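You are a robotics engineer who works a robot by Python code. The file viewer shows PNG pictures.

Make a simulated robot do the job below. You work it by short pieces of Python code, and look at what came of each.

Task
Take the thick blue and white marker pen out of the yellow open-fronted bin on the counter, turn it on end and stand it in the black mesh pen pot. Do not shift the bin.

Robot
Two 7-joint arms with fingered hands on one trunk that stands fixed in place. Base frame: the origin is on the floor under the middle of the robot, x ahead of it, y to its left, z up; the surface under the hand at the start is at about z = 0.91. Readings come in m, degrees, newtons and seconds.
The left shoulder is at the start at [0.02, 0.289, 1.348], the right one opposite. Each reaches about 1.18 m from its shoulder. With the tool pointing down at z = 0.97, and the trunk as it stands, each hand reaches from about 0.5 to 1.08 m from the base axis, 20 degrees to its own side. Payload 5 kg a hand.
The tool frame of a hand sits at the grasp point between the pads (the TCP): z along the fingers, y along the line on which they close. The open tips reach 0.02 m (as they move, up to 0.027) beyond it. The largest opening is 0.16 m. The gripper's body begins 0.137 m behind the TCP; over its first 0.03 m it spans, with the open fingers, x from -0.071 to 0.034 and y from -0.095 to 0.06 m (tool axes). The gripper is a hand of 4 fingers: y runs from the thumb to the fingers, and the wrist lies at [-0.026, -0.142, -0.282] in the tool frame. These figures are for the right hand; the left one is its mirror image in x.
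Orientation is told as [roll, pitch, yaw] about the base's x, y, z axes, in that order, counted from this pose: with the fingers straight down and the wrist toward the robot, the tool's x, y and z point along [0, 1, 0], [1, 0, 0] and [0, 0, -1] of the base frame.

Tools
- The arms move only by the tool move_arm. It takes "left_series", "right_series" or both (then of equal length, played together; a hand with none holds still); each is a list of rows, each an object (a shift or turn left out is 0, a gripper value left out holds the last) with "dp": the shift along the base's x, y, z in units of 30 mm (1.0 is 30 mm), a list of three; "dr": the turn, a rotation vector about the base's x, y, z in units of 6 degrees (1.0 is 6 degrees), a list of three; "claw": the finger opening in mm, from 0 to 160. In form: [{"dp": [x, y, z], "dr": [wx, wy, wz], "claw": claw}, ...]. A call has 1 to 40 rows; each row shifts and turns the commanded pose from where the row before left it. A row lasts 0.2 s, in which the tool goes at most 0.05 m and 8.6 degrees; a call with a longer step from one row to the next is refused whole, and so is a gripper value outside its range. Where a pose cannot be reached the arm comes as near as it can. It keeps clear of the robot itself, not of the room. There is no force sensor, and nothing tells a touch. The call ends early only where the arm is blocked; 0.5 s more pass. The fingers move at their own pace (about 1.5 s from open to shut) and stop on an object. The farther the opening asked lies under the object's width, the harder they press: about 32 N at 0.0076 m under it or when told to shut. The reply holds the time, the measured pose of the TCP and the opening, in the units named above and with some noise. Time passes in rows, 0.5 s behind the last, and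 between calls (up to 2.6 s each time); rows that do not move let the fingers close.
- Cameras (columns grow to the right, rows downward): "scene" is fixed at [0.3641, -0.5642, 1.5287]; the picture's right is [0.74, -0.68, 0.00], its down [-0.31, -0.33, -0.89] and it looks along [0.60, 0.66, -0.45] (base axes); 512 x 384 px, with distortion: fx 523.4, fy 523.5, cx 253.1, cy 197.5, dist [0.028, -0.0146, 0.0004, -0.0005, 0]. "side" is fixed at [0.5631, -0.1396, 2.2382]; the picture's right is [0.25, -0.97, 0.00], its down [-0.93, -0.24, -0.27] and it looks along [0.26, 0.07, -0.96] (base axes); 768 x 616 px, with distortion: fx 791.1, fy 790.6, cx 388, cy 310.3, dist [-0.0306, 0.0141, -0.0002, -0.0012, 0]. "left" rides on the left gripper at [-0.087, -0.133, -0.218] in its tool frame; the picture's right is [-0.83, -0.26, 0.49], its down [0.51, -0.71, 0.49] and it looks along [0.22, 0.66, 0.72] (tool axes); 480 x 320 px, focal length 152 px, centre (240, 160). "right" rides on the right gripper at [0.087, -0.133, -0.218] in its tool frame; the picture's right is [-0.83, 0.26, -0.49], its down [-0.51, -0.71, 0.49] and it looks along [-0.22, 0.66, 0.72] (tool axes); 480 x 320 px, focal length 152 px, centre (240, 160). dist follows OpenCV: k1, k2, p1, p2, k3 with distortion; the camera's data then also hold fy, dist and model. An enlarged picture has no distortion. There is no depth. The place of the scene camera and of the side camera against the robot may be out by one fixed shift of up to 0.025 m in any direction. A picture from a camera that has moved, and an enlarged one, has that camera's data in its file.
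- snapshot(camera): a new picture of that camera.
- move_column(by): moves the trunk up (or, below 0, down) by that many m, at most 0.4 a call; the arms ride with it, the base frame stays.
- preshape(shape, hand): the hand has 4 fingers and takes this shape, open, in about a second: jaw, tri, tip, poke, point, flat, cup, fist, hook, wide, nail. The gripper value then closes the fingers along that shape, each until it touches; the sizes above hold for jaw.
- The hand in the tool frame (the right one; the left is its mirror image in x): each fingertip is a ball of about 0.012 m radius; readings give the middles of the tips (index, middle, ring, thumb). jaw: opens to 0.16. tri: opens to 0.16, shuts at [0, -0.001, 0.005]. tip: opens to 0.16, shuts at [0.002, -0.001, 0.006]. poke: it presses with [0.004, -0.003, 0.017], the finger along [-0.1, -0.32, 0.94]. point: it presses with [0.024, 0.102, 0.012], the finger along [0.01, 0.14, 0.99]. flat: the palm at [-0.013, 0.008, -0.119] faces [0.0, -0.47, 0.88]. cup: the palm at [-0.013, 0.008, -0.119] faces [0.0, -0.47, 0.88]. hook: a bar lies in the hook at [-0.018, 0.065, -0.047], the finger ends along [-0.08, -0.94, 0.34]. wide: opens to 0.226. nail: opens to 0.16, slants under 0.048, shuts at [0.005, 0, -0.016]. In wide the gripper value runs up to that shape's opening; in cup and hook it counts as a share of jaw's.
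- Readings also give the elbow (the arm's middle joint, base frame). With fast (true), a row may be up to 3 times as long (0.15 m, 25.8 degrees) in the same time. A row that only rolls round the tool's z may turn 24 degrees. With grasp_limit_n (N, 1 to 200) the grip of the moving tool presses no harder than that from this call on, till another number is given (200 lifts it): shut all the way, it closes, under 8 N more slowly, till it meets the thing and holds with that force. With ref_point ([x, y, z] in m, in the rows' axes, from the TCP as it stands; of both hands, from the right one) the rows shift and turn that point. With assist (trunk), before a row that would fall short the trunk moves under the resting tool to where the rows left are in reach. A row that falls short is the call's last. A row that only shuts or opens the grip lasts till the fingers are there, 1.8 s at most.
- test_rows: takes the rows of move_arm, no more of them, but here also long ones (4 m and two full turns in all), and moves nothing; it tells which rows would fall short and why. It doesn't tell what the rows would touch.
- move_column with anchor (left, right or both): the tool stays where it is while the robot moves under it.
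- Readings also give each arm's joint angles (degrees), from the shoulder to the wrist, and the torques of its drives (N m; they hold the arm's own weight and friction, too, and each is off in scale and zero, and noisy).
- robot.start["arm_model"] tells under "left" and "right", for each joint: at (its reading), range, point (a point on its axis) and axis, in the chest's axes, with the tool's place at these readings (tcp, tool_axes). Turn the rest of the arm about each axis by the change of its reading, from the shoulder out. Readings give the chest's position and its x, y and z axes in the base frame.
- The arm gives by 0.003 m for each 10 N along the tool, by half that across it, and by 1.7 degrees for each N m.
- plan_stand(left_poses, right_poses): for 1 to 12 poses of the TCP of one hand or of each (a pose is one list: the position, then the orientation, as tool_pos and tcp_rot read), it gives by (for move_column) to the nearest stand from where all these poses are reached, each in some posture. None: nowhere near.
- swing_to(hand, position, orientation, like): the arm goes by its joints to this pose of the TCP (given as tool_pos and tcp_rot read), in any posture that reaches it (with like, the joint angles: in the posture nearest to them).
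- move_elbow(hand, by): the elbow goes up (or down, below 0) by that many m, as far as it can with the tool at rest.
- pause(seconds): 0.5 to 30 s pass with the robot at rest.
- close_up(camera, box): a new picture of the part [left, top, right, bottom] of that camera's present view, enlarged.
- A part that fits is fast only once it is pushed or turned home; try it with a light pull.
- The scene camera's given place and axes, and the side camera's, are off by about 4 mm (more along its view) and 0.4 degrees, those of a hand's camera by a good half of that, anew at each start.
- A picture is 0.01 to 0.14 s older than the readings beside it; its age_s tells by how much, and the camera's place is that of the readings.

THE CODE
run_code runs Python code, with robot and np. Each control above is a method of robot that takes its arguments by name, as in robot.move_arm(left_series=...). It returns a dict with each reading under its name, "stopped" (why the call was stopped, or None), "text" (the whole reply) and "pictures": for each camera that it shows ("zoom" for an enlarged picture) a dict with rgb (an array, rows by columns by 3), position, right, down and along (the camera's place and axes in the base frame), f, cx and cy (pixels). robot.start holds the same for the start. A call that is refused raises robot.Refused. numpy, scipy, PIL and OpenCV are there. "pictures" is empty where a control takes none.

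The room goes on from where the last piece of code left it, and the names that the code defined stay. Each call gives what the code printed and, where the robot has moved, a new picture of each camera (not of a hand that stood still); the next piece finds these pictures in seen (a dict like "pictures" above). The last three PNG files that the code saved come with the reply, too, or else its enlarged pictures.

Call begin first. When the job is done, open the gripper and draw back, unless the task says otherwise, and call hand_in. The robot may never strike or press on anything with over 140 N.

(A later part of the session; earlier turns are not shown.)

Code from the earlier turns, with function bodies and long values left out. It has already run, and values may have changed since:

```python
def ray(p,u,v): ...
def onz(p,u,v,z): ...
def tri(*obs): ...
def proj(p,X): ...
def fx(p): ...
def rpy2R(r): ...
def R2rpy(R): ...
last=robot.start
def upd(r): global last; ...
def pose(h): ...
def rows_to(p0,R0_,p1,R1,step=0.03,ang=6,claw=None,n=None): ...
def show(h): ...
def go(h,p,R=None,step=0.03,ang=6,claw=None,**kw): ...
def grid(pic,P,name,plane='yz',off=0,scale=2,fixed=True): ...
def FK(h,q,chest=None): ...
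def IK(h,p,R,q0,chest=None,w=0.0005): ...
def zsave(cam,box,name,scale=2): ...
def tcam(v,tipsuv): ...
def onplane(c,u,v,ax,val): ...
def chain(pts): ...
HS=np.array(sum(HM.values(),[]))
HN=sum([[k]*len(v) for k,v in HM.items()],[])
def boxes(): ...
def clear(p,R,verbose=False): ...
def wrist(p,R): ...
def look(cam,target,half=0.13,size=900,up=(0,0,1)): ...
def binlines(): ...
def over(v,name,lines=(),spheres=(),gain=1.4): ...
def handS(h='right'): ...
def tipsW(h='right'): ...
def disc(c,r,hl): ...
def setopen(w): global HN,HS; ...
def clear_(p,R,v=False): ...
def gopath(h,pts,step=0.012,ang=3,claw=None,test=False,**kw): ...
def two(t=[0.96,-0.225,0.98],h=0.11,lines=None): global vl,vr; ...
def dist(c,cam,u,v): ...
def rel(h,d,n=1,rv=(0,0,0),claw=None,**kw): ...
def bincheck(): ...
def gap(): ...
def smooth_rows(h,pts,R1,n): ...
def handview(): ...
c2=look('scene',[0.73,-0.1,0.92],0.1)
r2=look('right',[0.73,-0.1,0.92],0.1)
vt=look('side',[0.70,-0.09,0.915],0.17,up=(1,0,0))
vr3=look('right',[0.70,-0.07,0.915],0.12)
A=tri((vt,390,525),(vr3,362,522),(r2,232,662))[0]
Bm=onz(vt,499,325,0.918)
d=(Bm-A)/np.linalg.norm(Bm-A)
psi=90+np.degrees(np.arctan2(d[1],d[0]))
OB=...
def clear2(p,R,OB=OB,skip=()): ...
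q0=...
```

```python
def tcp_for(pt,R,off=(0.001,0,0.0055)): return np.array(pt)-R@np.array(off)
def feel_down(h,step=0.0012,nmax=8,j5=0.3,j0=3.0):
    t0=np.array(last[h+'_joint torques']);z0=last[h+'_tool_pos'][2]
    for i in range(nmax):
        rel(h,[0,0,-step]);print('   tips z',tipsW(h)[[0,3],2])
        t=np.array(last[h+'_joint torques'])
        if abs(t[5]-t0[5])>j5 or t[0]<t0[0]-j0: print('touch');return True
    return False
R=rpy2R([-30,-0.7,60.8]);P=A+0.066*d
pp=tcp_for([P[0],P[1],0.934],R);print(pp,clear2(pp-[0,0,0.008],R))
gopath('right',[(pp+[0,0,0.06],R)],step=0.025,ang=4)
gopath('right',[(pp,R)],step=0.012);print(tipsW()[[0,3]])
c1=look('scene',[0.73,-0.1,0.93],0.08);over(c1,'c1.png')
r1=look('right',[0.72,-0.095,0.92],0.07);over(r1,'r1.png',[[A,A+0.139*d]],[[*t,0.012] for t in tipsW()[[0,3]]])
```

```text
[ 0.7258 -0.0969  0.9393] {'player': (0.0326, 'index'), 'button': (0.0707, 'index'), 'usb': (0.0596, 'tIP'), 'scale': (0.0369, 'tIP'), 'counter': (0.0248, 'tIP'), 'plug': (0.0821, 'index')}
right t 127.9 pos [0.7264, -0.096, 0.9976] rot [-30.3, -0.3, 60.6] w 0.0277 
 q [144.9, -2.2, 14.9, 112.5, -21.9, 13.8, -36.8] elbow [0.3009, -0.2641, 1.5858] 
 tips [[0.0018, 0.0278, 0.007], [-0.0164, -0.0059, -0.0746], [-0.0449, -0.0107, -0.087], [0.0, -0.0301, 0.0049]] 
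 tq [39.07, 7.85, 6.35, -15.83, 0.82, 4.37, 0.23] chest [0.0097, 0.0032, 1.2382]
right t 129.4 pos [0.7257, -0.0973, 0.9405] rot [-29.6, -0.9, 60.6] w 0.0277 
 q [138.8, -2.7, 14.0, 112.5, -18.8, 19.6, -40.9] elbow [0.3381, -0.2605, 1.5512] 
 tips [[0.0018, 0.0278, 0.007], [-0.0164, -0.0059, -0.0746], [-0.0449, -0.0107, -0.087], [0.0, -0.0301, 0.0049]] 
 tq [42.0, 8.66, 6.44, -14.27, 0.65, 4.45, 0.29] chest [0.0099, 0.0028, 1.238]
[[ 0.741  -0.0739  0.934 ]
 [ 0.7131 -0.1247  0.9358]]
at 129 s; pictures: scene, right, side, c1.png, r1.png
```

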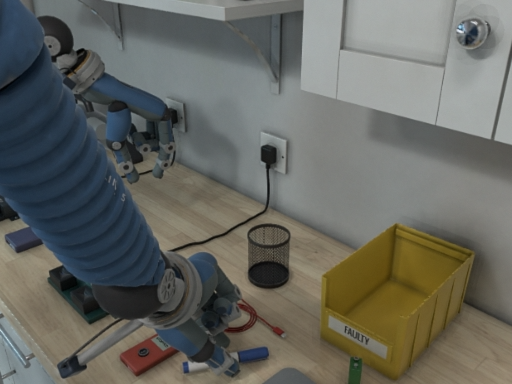

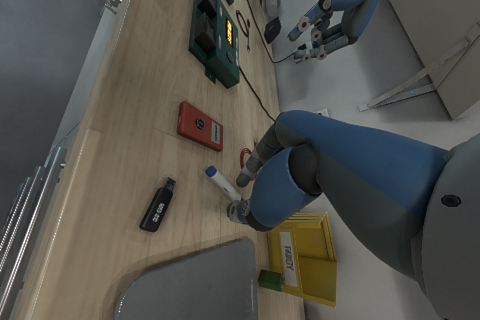

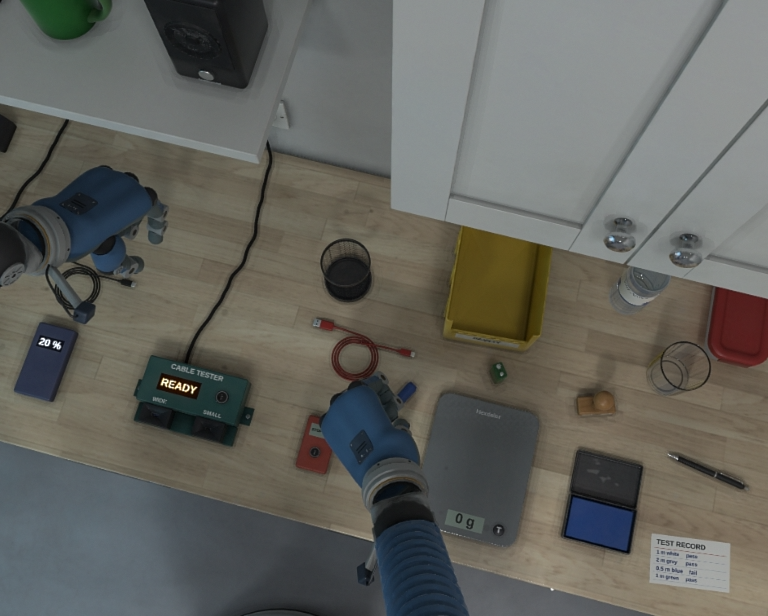

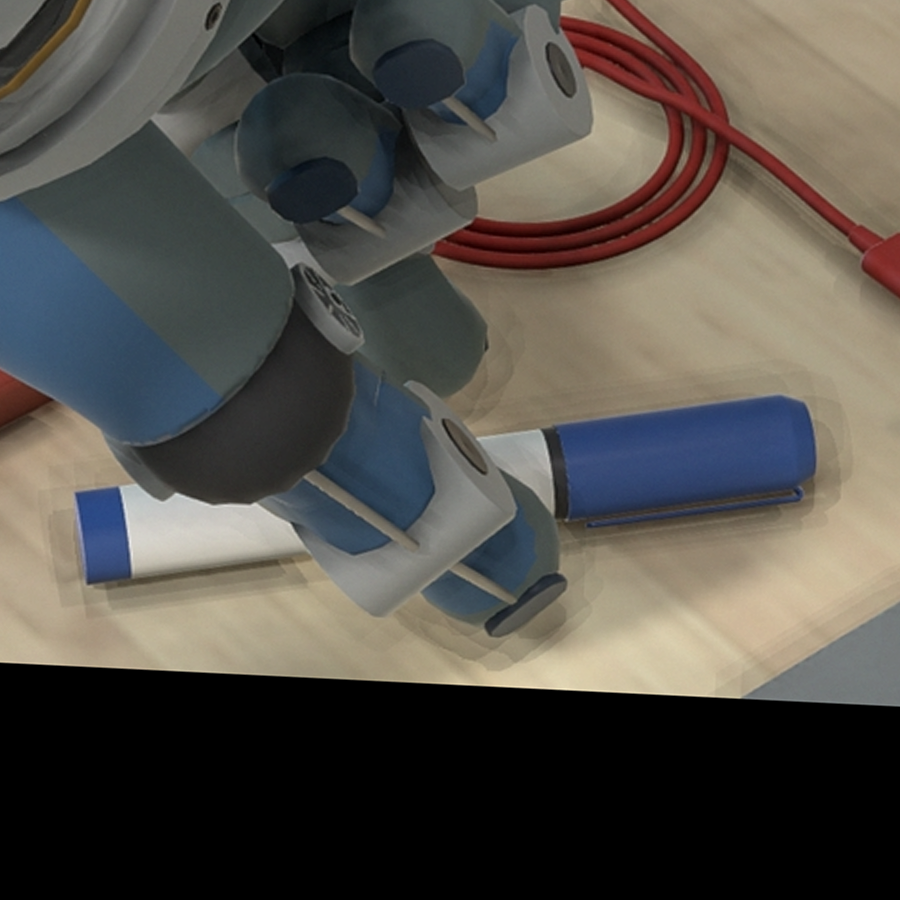

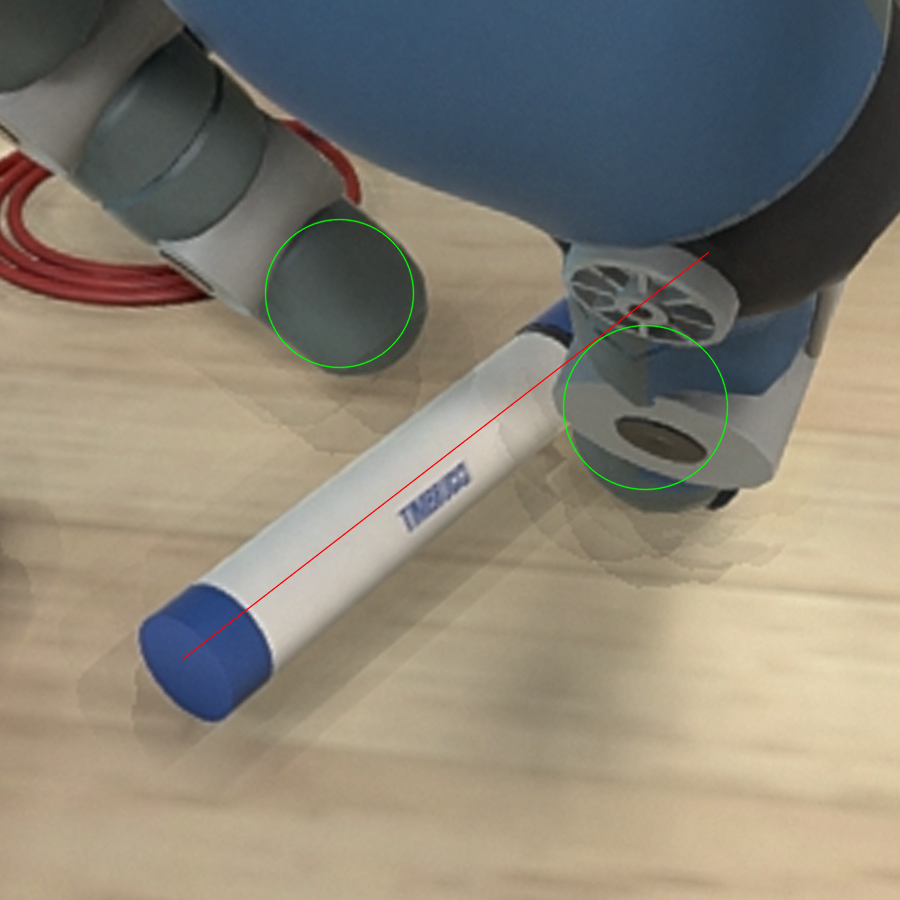

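```python
rel('right',[0,0,-0.005],2)
feel_down('right')
rel('right',[0,0,0.001])
rel('right',[0,0,0],claw=0,grasp_limit_n=5);upd(robot.pause(seconds=0.5));print(gap(),tipsW()[[0,3]])
rel('right',[0,0,0.008],3);print(gap(),tipsW()[[0,3]])
c1=look('scene',[0.73,-0.1,0.93],0.08);over(c1,'c1.png')
r1=look('right',[0.72,-0.095,0.92],0.07);over(r1,'r1.png',[[A,A+0.139*d]],[[*t,0.012] for t in tipsW()[[0,3]]])
```

```text
[0.7248, -0.0984, 0.9355] [-29.6, -0.9, 60.6] 0.0277 [41.3, 6.74, 6.61, -13.76, 0.66, 4.44, 0.31]
[0.7262, -0.0986, 0.9331] [-29.6, -0.9, 60.6] 0.0277 [41.09, 8.4, 6.83, -14.13, 0.61, 4.29, 0.25]
   tips z [0.9266 0.9284]
[0.7259, -0.0985, 0.9324] [-29.6, -0.9, 60.6] 0.0277 [41.72, 7.34, 6.54, -14.57, 0.7, 4.31, 0.4]
   tips z [0.9259 0.9277]
[0.7271, -0.0991, 0.9315] [-29.6, -0.9, 60.6] 0.0278 [40.73, 7.26, 6.21, -13.03, 0.74, 3.99, 0.29]
   tips z [0.925  0.9268]
touch
[0.7249, -0.0972, 0.9323] [-29.6, -0.9, 60.6] 0.0321 [42.19, 8.07, 7.67, -14.2, 0.76, 4.25, 0.25]
[0.7267, -0.0976, 0.9329] [-29.6, -1.0, 60.6] 0.0016 [40.22, 8.8, 5.59, -13.2, 0.77, 3.69, 0.43]
0.0349 [[ 0.7349 -0.0858  0.9266]
 [ 0.7183 -0.1163  0.9299]]
[0.7269, -0.0983, 0.9399] [-29.6, -0.9, 60.6] 0.0064 [41.92, 8.15, 6.78, -14.54, 0.64, 4.29, 0.33]
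0.0348 [[ 0.734  -0.0853  0.9323]
 [ 0.719  -0.1165  0.936 ]]
at 135 s; pictures: scene, right, side, c1.png, r1.png
```

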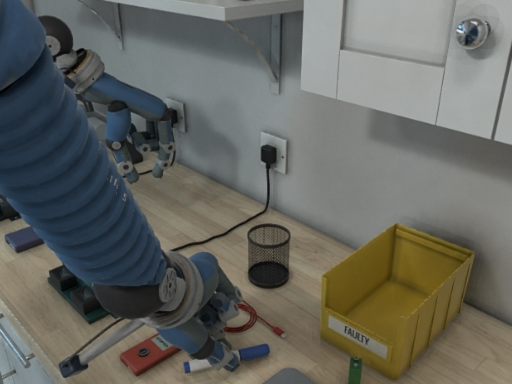

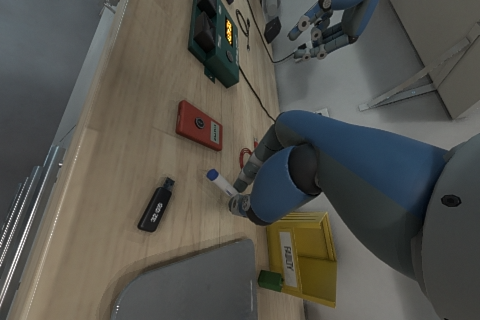

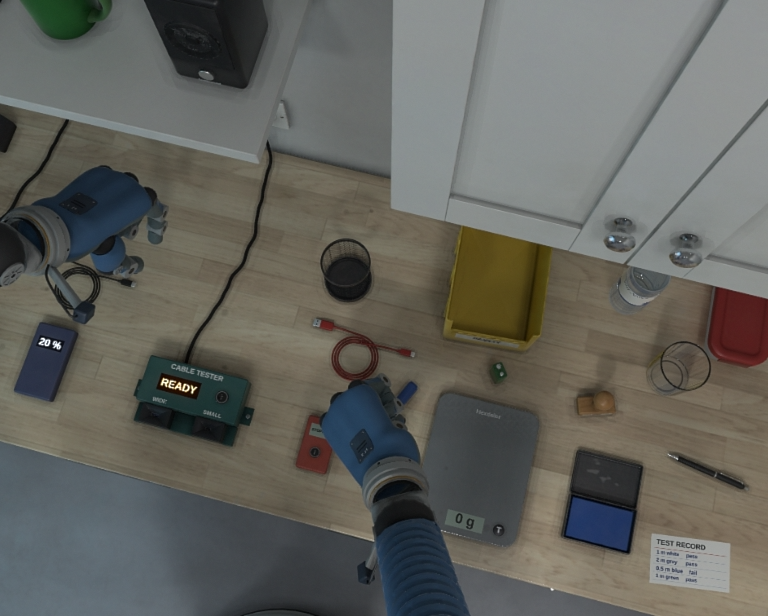

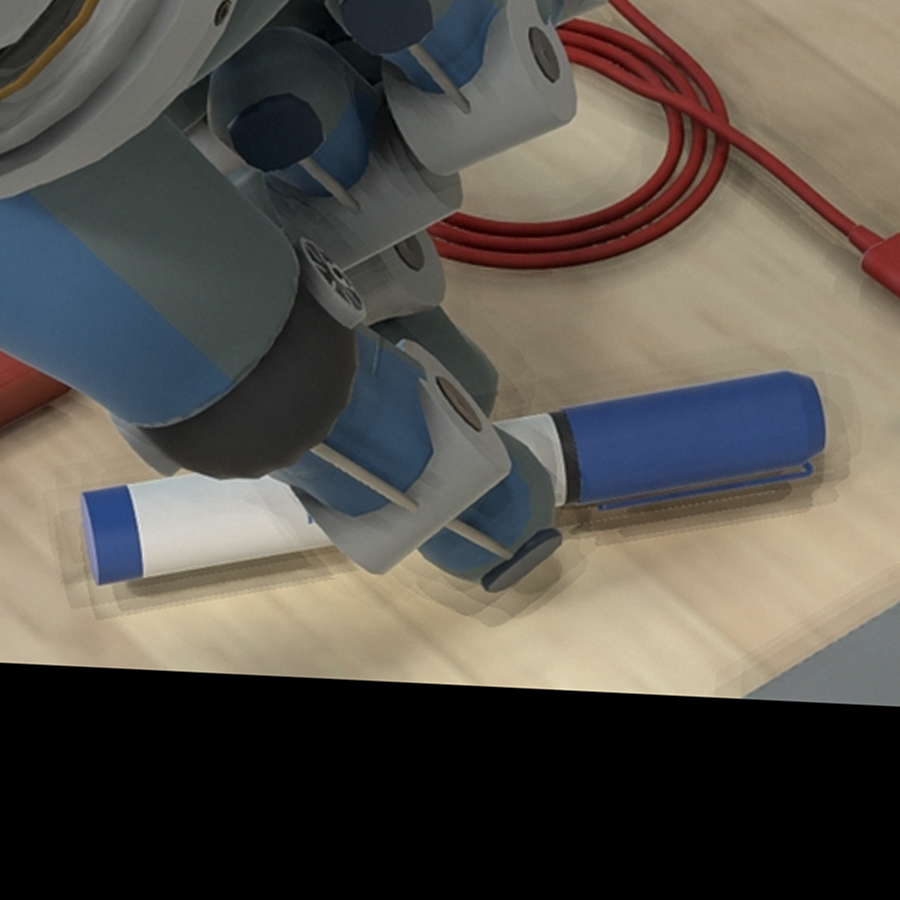

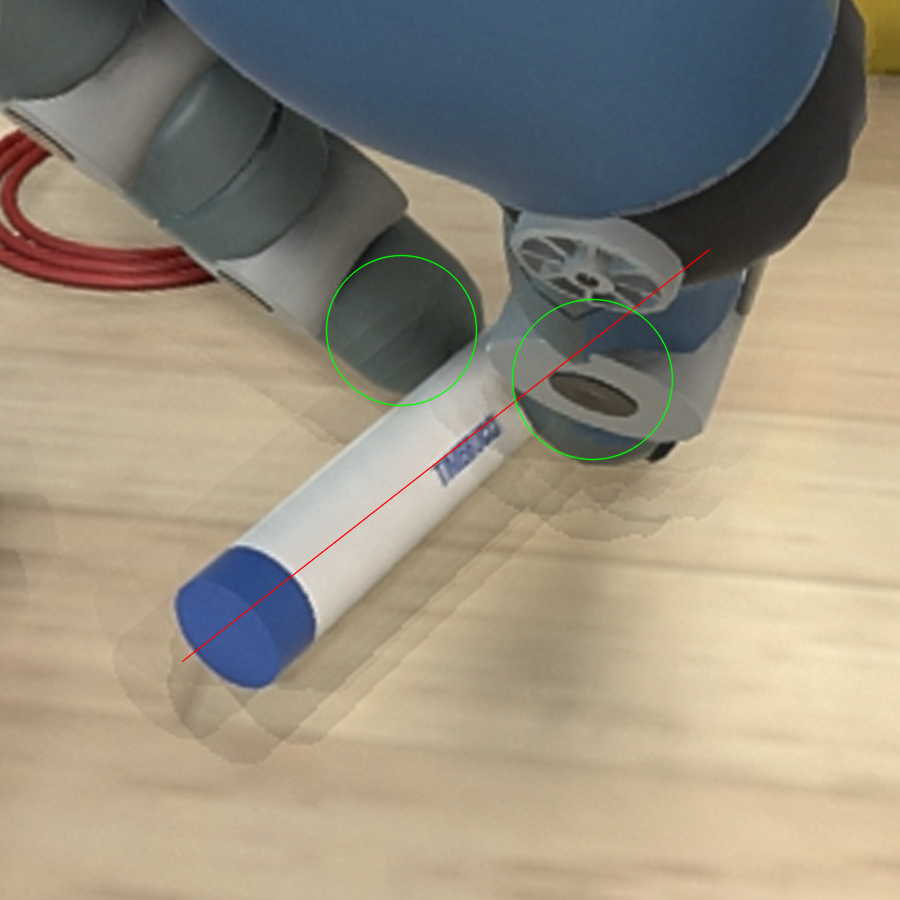

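```python
rel('right',[0.0175,-0.0185,0],8,rv=(0,0,16));print(gap(),clear2(*pose('right')))
rel('right',[0,0,-0.005],2)
feel_down('right',nmax=4)
rel('right',[0,0,0.001])
rel('right',[0,0,0],claw=20);upd(robot.pause(seconds=1))
rel('right',[0,0,0],claw=32)
rel('right',[0,0,0.06],6)
c2=look('scene',[0.74,-0.115,0.92],0.1);over(c2,'c2.png')
r2=look('right',[0.72,-0.115,0.92],0.1);over(r2,'r2.png')
```

```text
[0.7445, -0.1166, 0.941] [-29.6, -1.1, 76.8] 0.0044 [42.67, 1.17, 16.75, -12.2, 0.69, 4.34, 0.24]
0.0334 {'player': (0.0505, 'iPIP'), 'button': (0.0862, 'iPIP'), 'usb': (0.0884, 'thumb'), 'scale': (0.0176, 'thumb'), 'counter': (0.0344, 'tIP'), 'plug': (0.0706, 'index')}
[0.744, -0.1174, 0.9358] [-29.6, -1.1, 76.7] 0.0032 [44.28, 1.15, 17.07, -11.96, 0.8, 4.39, 0.38]
[0.7437, -0.1165, 0.9349] [-29.6, -1.1, 76.7] 0.0032 [44.2, 0.49, 17.26, -12.01, 0.75, 4.34, 0.23]
   tips z [0.9266 0.9301]
[0.7434, -0.1167, 0.9347] [-29.6, -1.1, 76.7] 0.0032 [42.17, 0.93, 15.8, -12.01, 0.56, 4.03, 0.26]
   tips z [0.9264 0.9299]
touch
[0.7434, -0.1169, 0.9346] [-29.6, -1.1, 76.8] 0.0032 [42.59, 0.05, 15.14, -11.28, 0.79, 3.79, 0.43]
[0.7444, -0.1176, 0.9344] [-29.6, -1.1, 76.7] 0.0189 [44.01, 0.48, 17.05, -12.18, 0.83, 4.31, 0.35]
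[0.7443, -0.1174, 0.9345] [-29.6, -1.1, 76.7] 0.0288 [43.44, 0.92, 16.47, -11.9, 0.7, 4.25, 0.24]
[0.7435, -0.1159, 0.9954] [-29.5, -1.1, 76.7] 0.0283 [42.36, 0.84, 18.45, -13.31, 0.76, 4.3, 0.38]
at 144 s; pictures: scene, right, side, c2.png, r2.png
```

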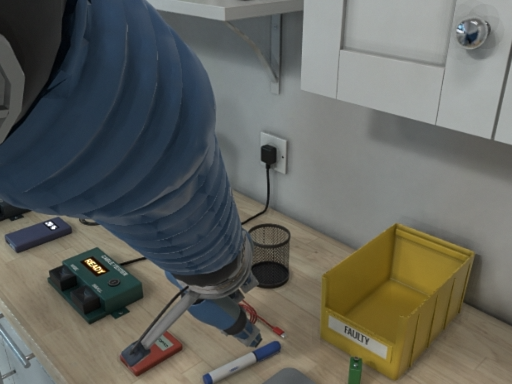

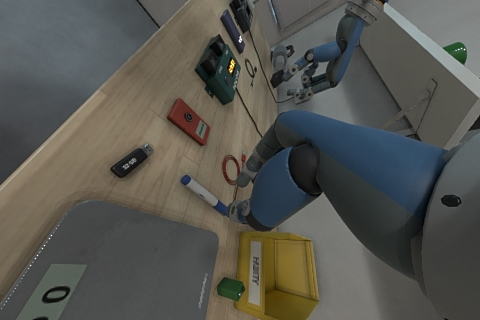

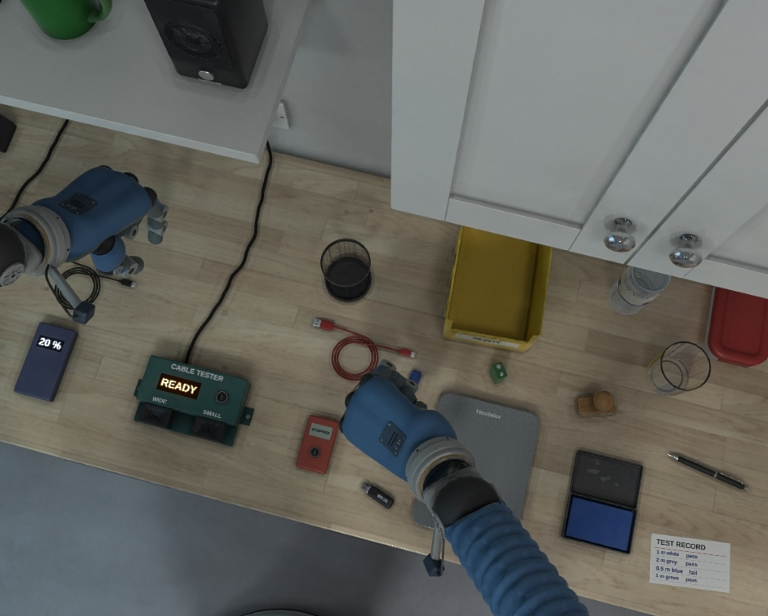

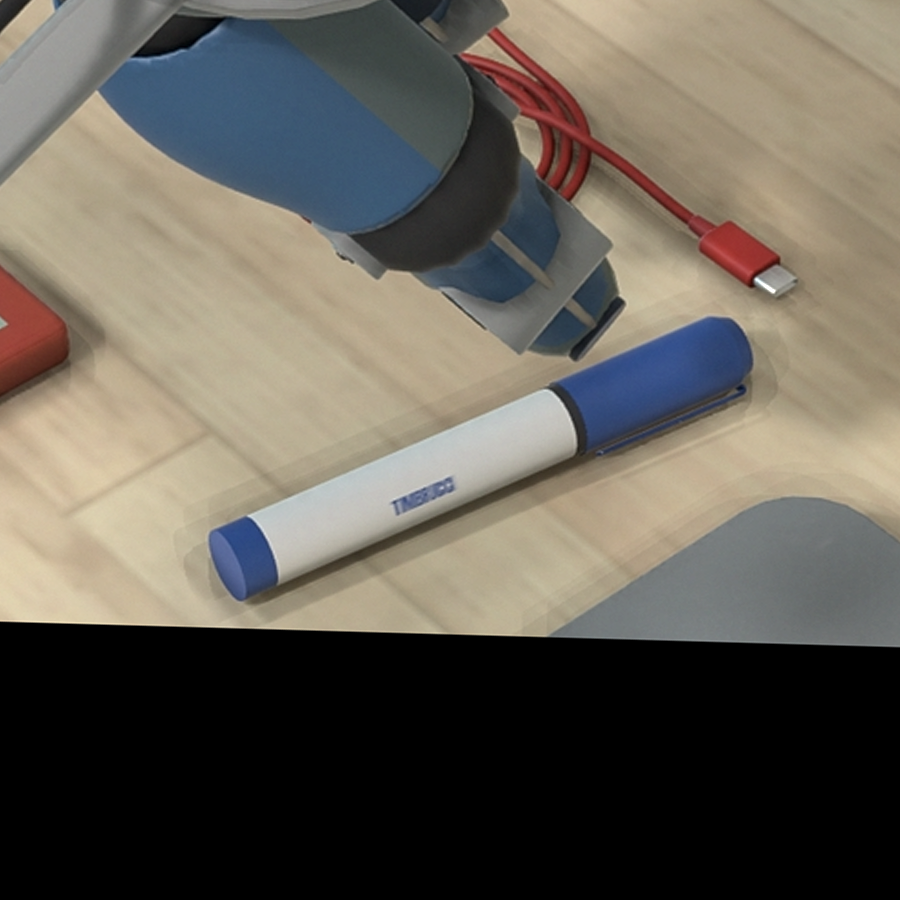

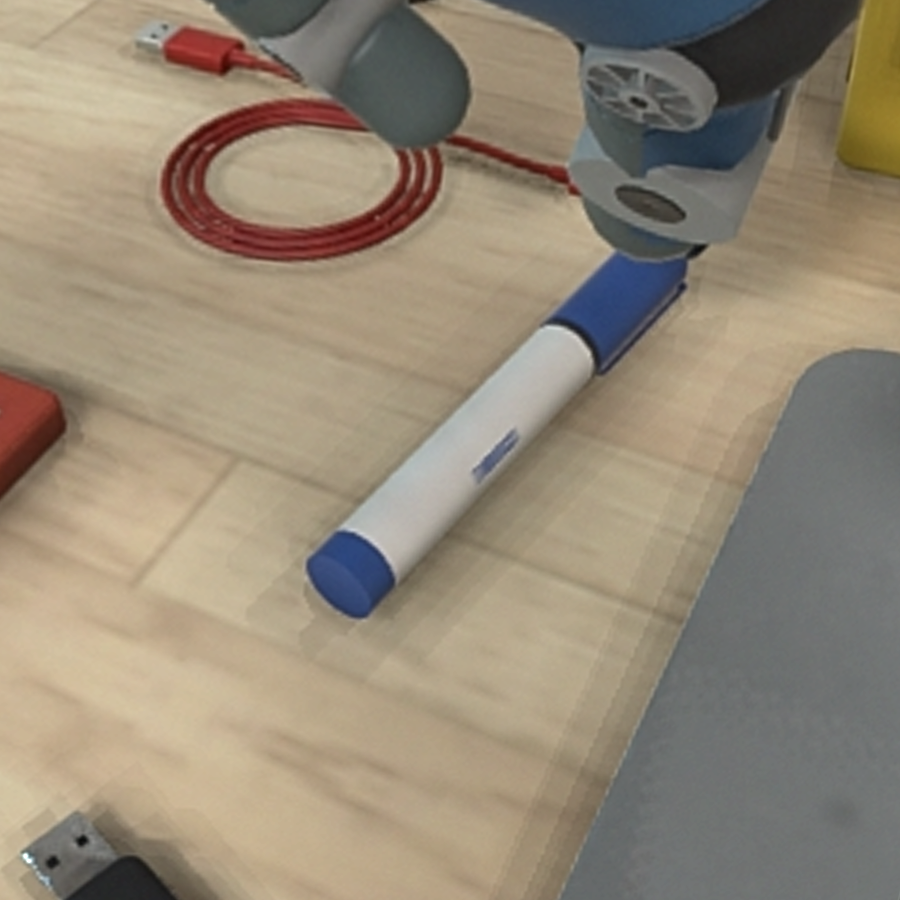

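```python
print(tri((c2,228,564),(r2,338,588)),tri((c2,560,424),(r2,566,354)))
A=onz(r2,338,588,0.9185);Bm=onz(r2,566,354,0.9195);d=(Bm-A);d[2]=0;d/=np.linalg.norm(d);psi=90+np.degrees(np.arctan2(d[1],d[0]));print(A,Bm,psi,onz(c2,228,564,0.9185),onz(c2,560,424,0.9195))
setopen(0.030)
R=rpy2R([-60,-0.5,psi]);P=A+0.024*d
pp=tcp_for([P[0],P[1],0.924],R);print(pp,clear2(pp,R),'cam',pp+R@np.array([0.087,-0.133,-0.218]))
gopath('left',[([0.77,0.23,1.05],rpy2R([0,0,-35]))],step=0.03,ang=5)
gopath('right',[(pp+[0,0,0.07],R)],step=0.02,ang=4,test=True)
gopath('right',[(pp+[0,0,0.07],R)],step=0.02,ang=4)
gopath('right',[(pp+[0,0,0.035],R)],step=0.01,ang=4)
vl=look('left',[0.66,-0.11,0.95],0.13);over(vl,'l.png',[[A,A+0.139*d]],[[*t,0.012] for t in tipsW()[[0,3]]])
vr=look('right',[0.68,-0.11,0.94],0.08);over(vr,'r.png',[[A,A+0.139*d]],[[*t,0.012] for t in tipsW()[[0,3]]])
```

```text
(array([ 0.6809, -0.1087,  0.9154]), [0.0022, 0.0022]) (array([ 0.7644, -0.1242,  0.9179]), [0.0012, 0.0012])
[ 0.6762 -0.1111  0.9185] [ 0.7613 -0.1256  0.9195] 80.31547446895964 [ 0.6816 -0.1096  0.9185] [ 0.7645 -0.1242  0.9195]
[ 0.6956 -0.1145  0.9276] {'player': (0.0151, 'iPIP'), 'button': (0.0311, 'iPIP'), 'usb': (0.0199, 'thumb'), 'scale': (0.0085, 'thumb'), 'counter': (0.0112, 'tIP'), 'plug': (0.1159, 'index')} cam [ 0.4442 -0.2068  0.9601]
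left t 146.4 pos [0.7691, 0.2306, 1.0532] rot [0.4, 0.1, -35.4] w 0.027 
 q [130.0, 37.4, 42.4, 92.2, -60.1, -34.0, 1.8] elbow [0.3197, 0.5403, 1.4601] 
 tips [[-0.0019, 0.0263, 0.0062], [0.0165, -0.0048, -0.0731], [0.0456, -0.0111, -0.0869], [0.0002, -0.0279, 0.0052]] 
 tq [43.08, -8.56, 20.85, -12.59, -0.18, 3.9, 0.56] chest [0.0102, 0.0006, 1.2386]
every row is in reach
right fingertips at the last pose, as now bent (base frame): [[0.706, -0.088, 0.991], [0.639, -0.112, 1.046], [0.641, -0.118, 1.079], [0.695, -0.145, 0.994]]
right t 148.6 pos [0.6967, -0.1143, 0.997] rot [-60.4, -0.2, 80.3] w 0.0283 
 q [141.0, -5.5, 7.8, 130.0, -23.7, 57.4, -67.1] elbow [0.3273, -0.2433, 1.5635] 
 tips [[0.0018, 0.0279, 0.0072], [-0.0154, -0.0052, -0.0734], [-0.0447, -0.0107, -0.0875], [0.0002, -0.0303, 0.0058]] 
 tq [36.92, 7.67, 5.21, -9.76, 0.8, 5.32, 0.44] chest [0.0103, 0.0029, 1.2364]
right t 149.8 pos [0.6964, -0.1159, 0.9633] rot [-60.0, -0.4, 80.3] w 0.0283 
 q [136.2, -6.1, 7.0, 128.9, -23.3, 60.6, -68.1] elbow [0.355, -0.2386, 1.5343] 
 tips [[0.0018, 0.0279, 0.0072], [-0.0154, -0.0052, -0.0734], [-0.0447, -0.0107, -0.0875], [0.0002, -0.0303, 0.0058]] 
 tq [38.19, 7.68, 4.26, -8.5, 0.62, 5.27, 0.38] chest [0.0106, 0.0028, 1.2364]
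at 150 s; pictures: scene, right, left, side, l.png, r.png
```

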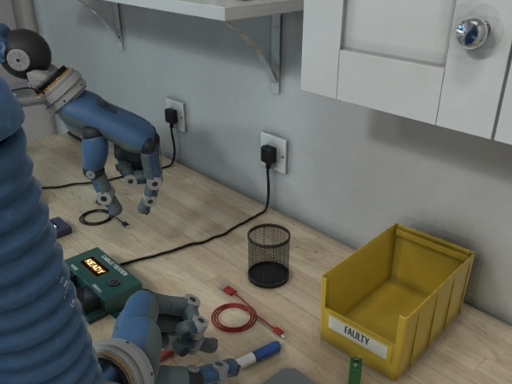

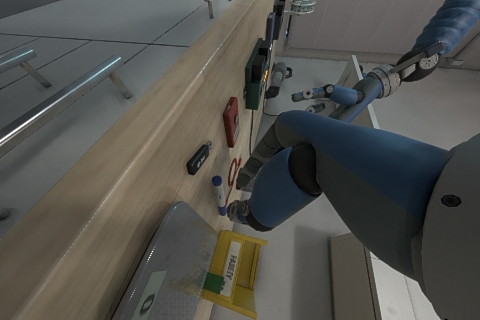

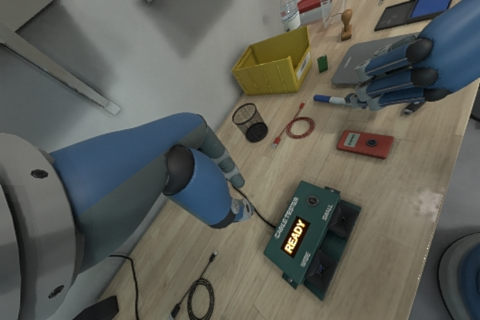

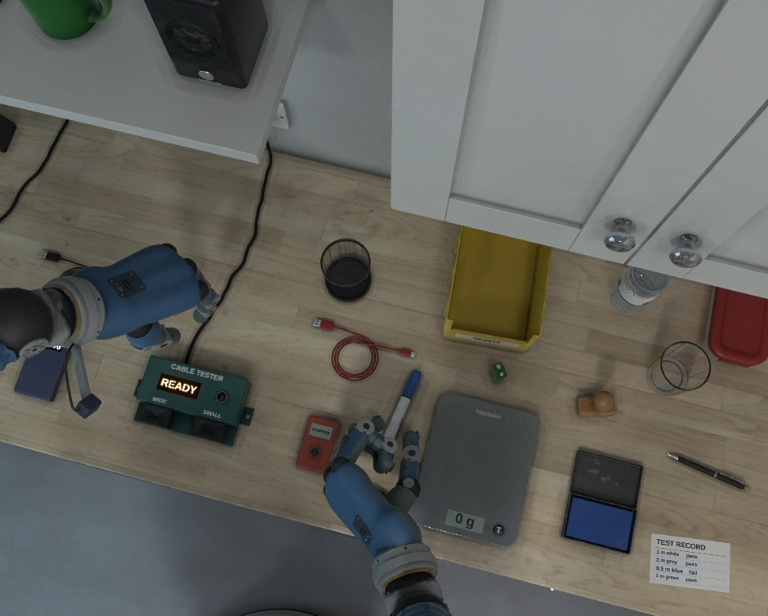

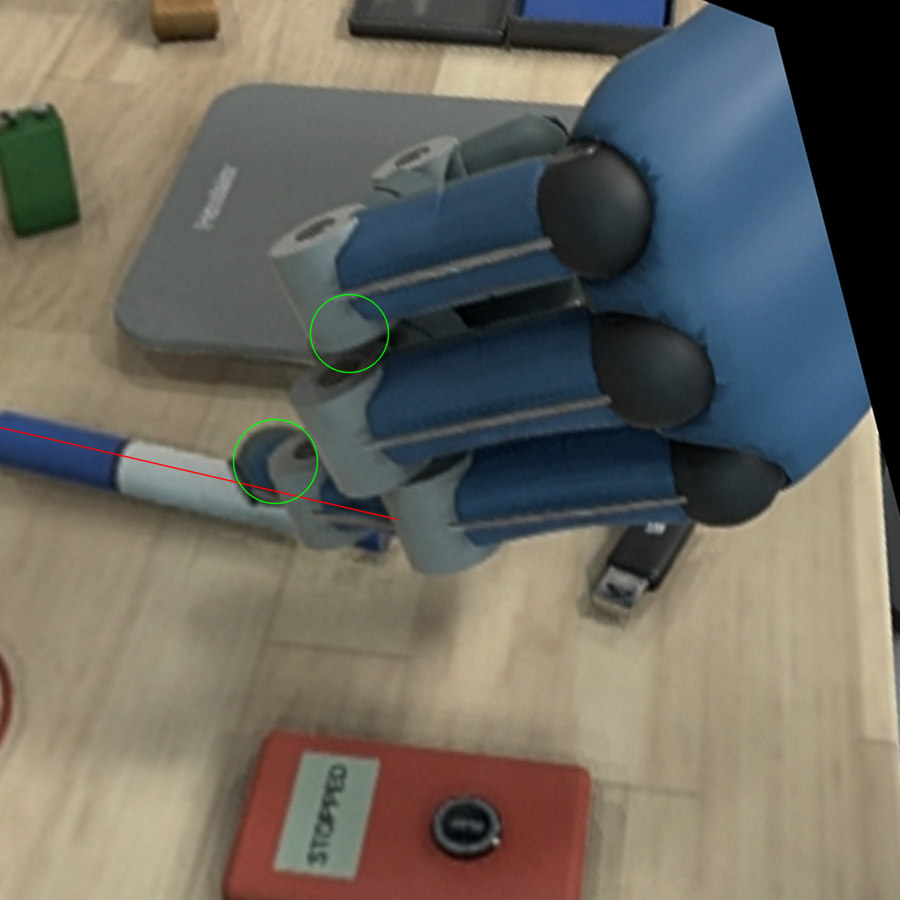

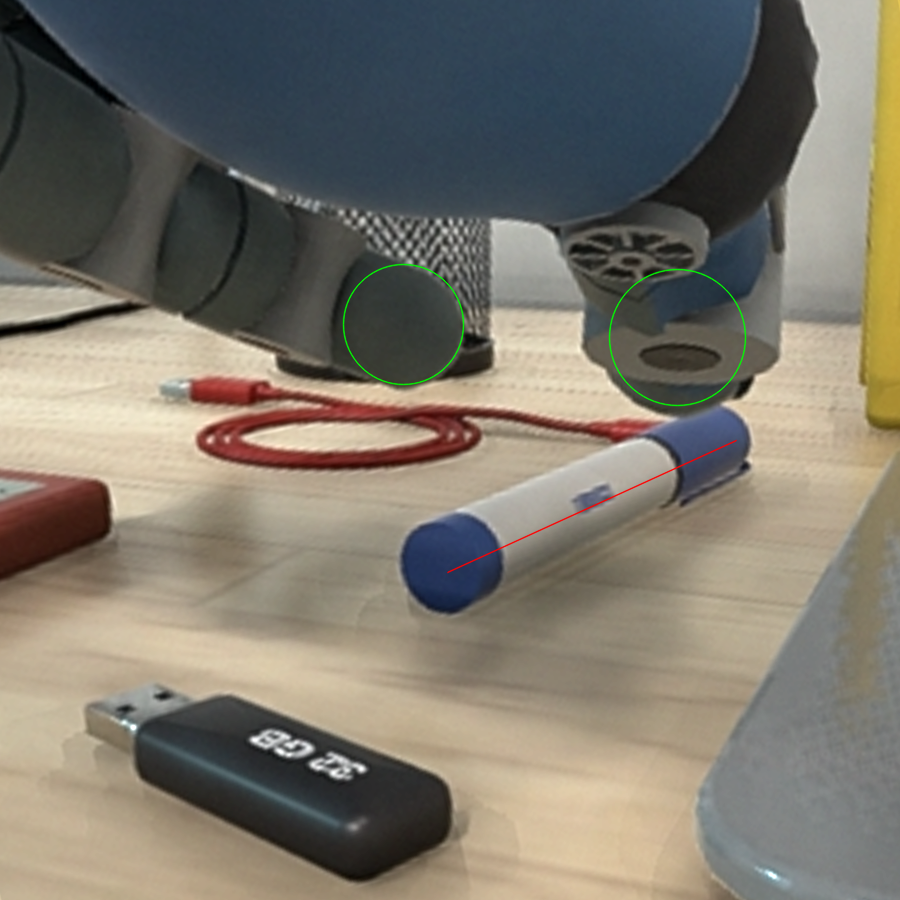

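```python
A=np.array([0.680,-0.1100,0.9185])
R=rpy2R([-60,-0.5,psi]);P=A+0.026*d
pp=tcp_for([P[0],P[1],0.930],R);print(pp,clear2(pp-[0,0,0.006],R))
gopath('right',[(pp,R)],step=0.006,ang=4);print(tipsW()[[0,3]])
vr=look('right',[0.68,-0.11,0.93],0.08);over(vr,'r.png',[[A,A+0.139*d]],[[*t,0.012] for t in tipsW()[[0,3]]])
vt=look('side',[0.68,-0.11,0.93],0.11,up=(1,0,0));over(vt,'t.png')
```

```text
[ 0.7014 -0.1137  0.9336] {'player': (0.0145, 'iPIP'), 'button': (0.031, 'iPIP'), 'usb': (0.0215, 'thumb'), 'scale': (0.0092, 'thumb'), 'counter': (0.0112, 'tIP'), 'plug': (0.1101, 'index')}
right t 151.3 pos [0.6993, -0.1125, 0.9322] rot [-59.5, -0.8, 80.2] w 0.0283 
 q [132.1, -6.7, 6.8, 126.8, -22.6, 62.3, -68.6] elbow [0.373, -0.2297, 1.5115] 
 tips [[0.0018, 0.0279, 0.0072], [-0.0154, -0.0052, -0.0734], [-0.0447, -0.0107, -0.0875], [0.0002, -0.0303, 0.0058]] 
 tq [37.7, 7.57, 3.87, -9.03, 0.52, 5.26, 0.41] chest [0.0106, 0.0029, 1.2364]
[[ 0.7093 -0.0858  0.9274]
 [ 0.699  -0.1431  0.9287]]
at 151 s; pictures: scene, right, side, r.png, t.png
```

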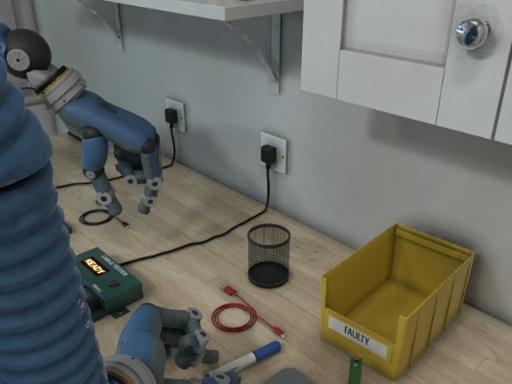

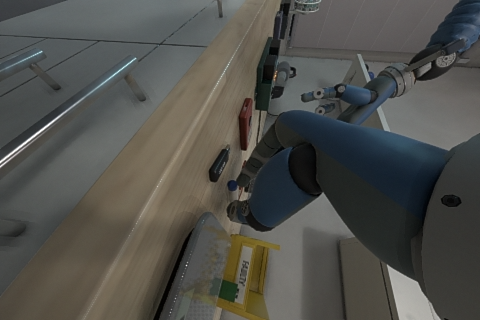

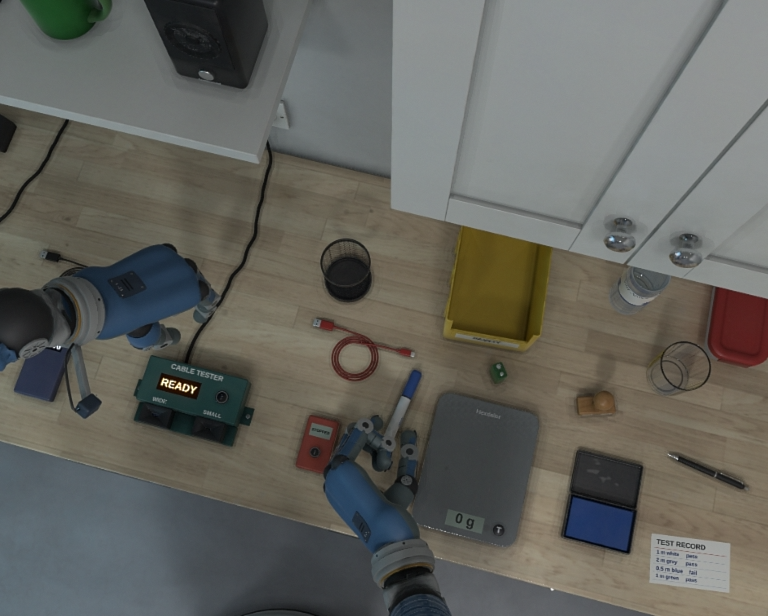

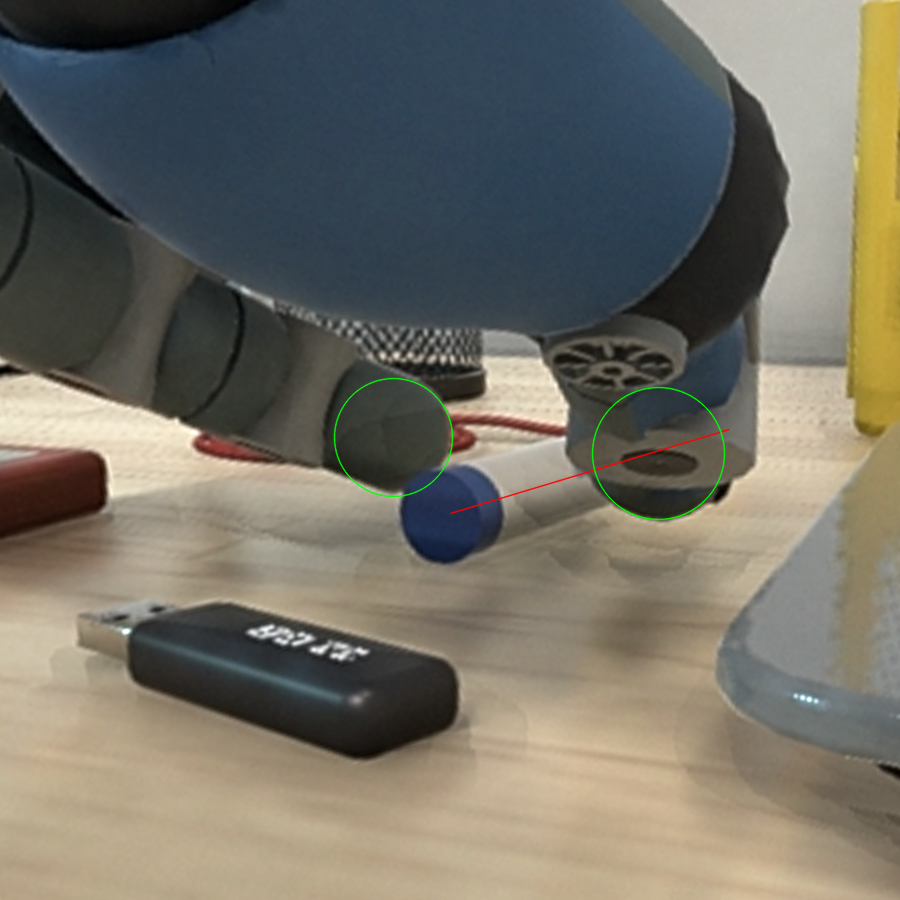

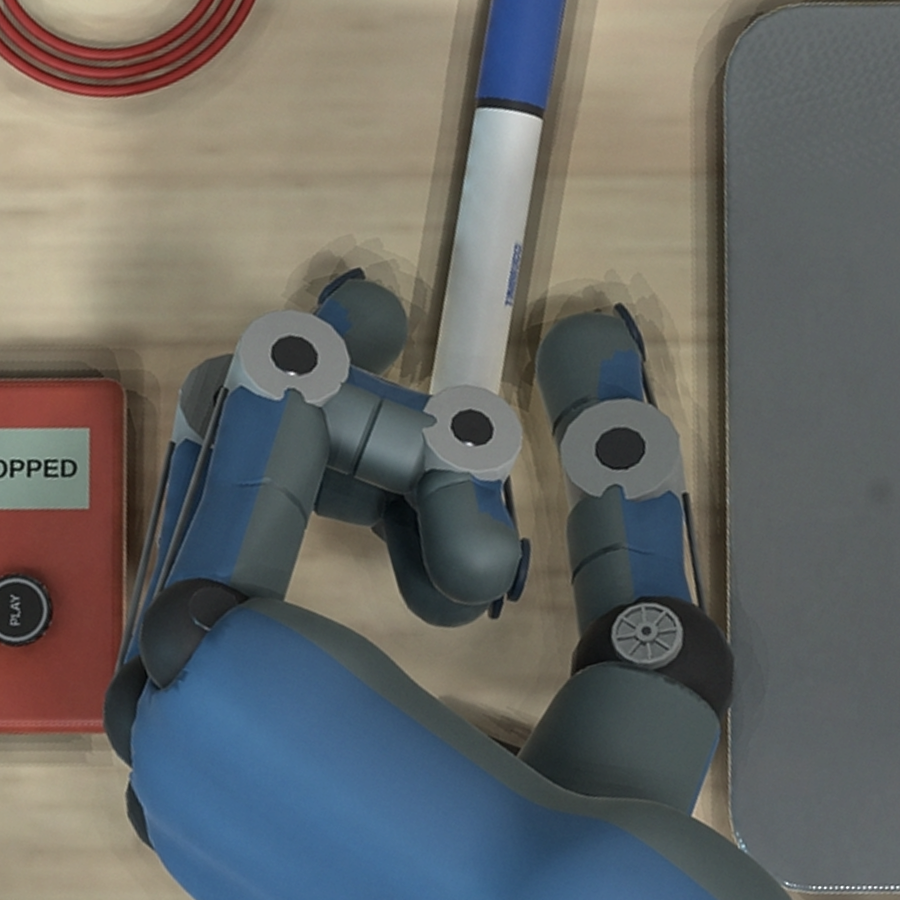

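```python
rel('right',[0.002,-0.0005,-0.002])
feel_down('right',nmax=8,j5=0.3)
rel('right',[0,0,0.0008])
rel('right',[0,0,0],claw=0,grasp_limit_n=5);upd(robot.pause(seconds=1));print(gap(),last['right_grip_width'],tipsW()[[0,3]],last['right_fingertips'])
vr=look('right',[0.68,-0.11,0.93],0.08);over(vr,'r.png',[[A,A+0.139*d]],[[*t,0.012] for t in tipsW()[[0,3]]])
vt=look('side',[0.68,-0.11,0.93],0.11,up=(1,0,0));over(vt,'t.png')
```

```text
[0.7021, -0.113, 0.9287] [-59.5, -0.8, 80.3] 0.0283 [38.14, 7.09, 4.67, -8.15, 0.54, 5.44, 0.3]
[0.7008, -0.113, 0.9303] [-59.5, -0.8, 80.3] 0.0283 [38.49, 5.53, 4.46, -7.78, 0.63, 5.35, 0.41]
   tips z [0.9255 0.9268]
[0.7008, -0.113, 0.9302] [-59.5, -0.8, 80.3] 0.0283 [38.26, 5.67, 3.96, -8.4, 0.55, 5.25, 0.31]
   tips z [0.9254 0.9267]
[0.7007, -0.1116, 0.927] [-59.5, -0.8, 80.2] 0.0283 [38.26, 6.46, 4.94, -7.91, 0.64, 5.31, 0.25]
   tips z [0.9222 0.9235]
[0.7005, -0.112, 0.9265] [-59.5, -0.8, 80.3] 0.0283 [38.41, 7.59, 4.54, -7.75, 0.51, 5.34, 0.29]
   tips z [0.9217 0.923 ]
[0.7012, -0.1128, 0.9256] [-59.5, -0.8, 80.3] 0.0284 [36.98, 6.8, 3.76, -7.65, 0.54, 4.79, 0.27]
   tips z [0.9208 0.9221]
touch
[0.7012, -0.1128, 0.9254] [-59.6, -0.8, 80.3] 0.0284 [37.82, 5.33, 4.95, -7.92, 0.74, 4.53, 0.44]
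[0.7011, -0.1122, 0.9259] [-59.7, -0.8, 80.4] 0.0087 [35.82, 7.32, 3.45, -6.24, 1.03, 4.05, 0.5]
0.0373 0.0108 [[ 0.7106 -0.095   0.9204]
 [ 0.7043 -0.1317  0.9238]] [[0.0034, 0.019, 0.0073], [-0.0153, -0.0061, -0.0842], [-0.0447, -0.0095, -0.0981], [0.0, -0.0181, 0.0052]]
at 156 s; pictures: scene, right, side, r.png, t.png
```

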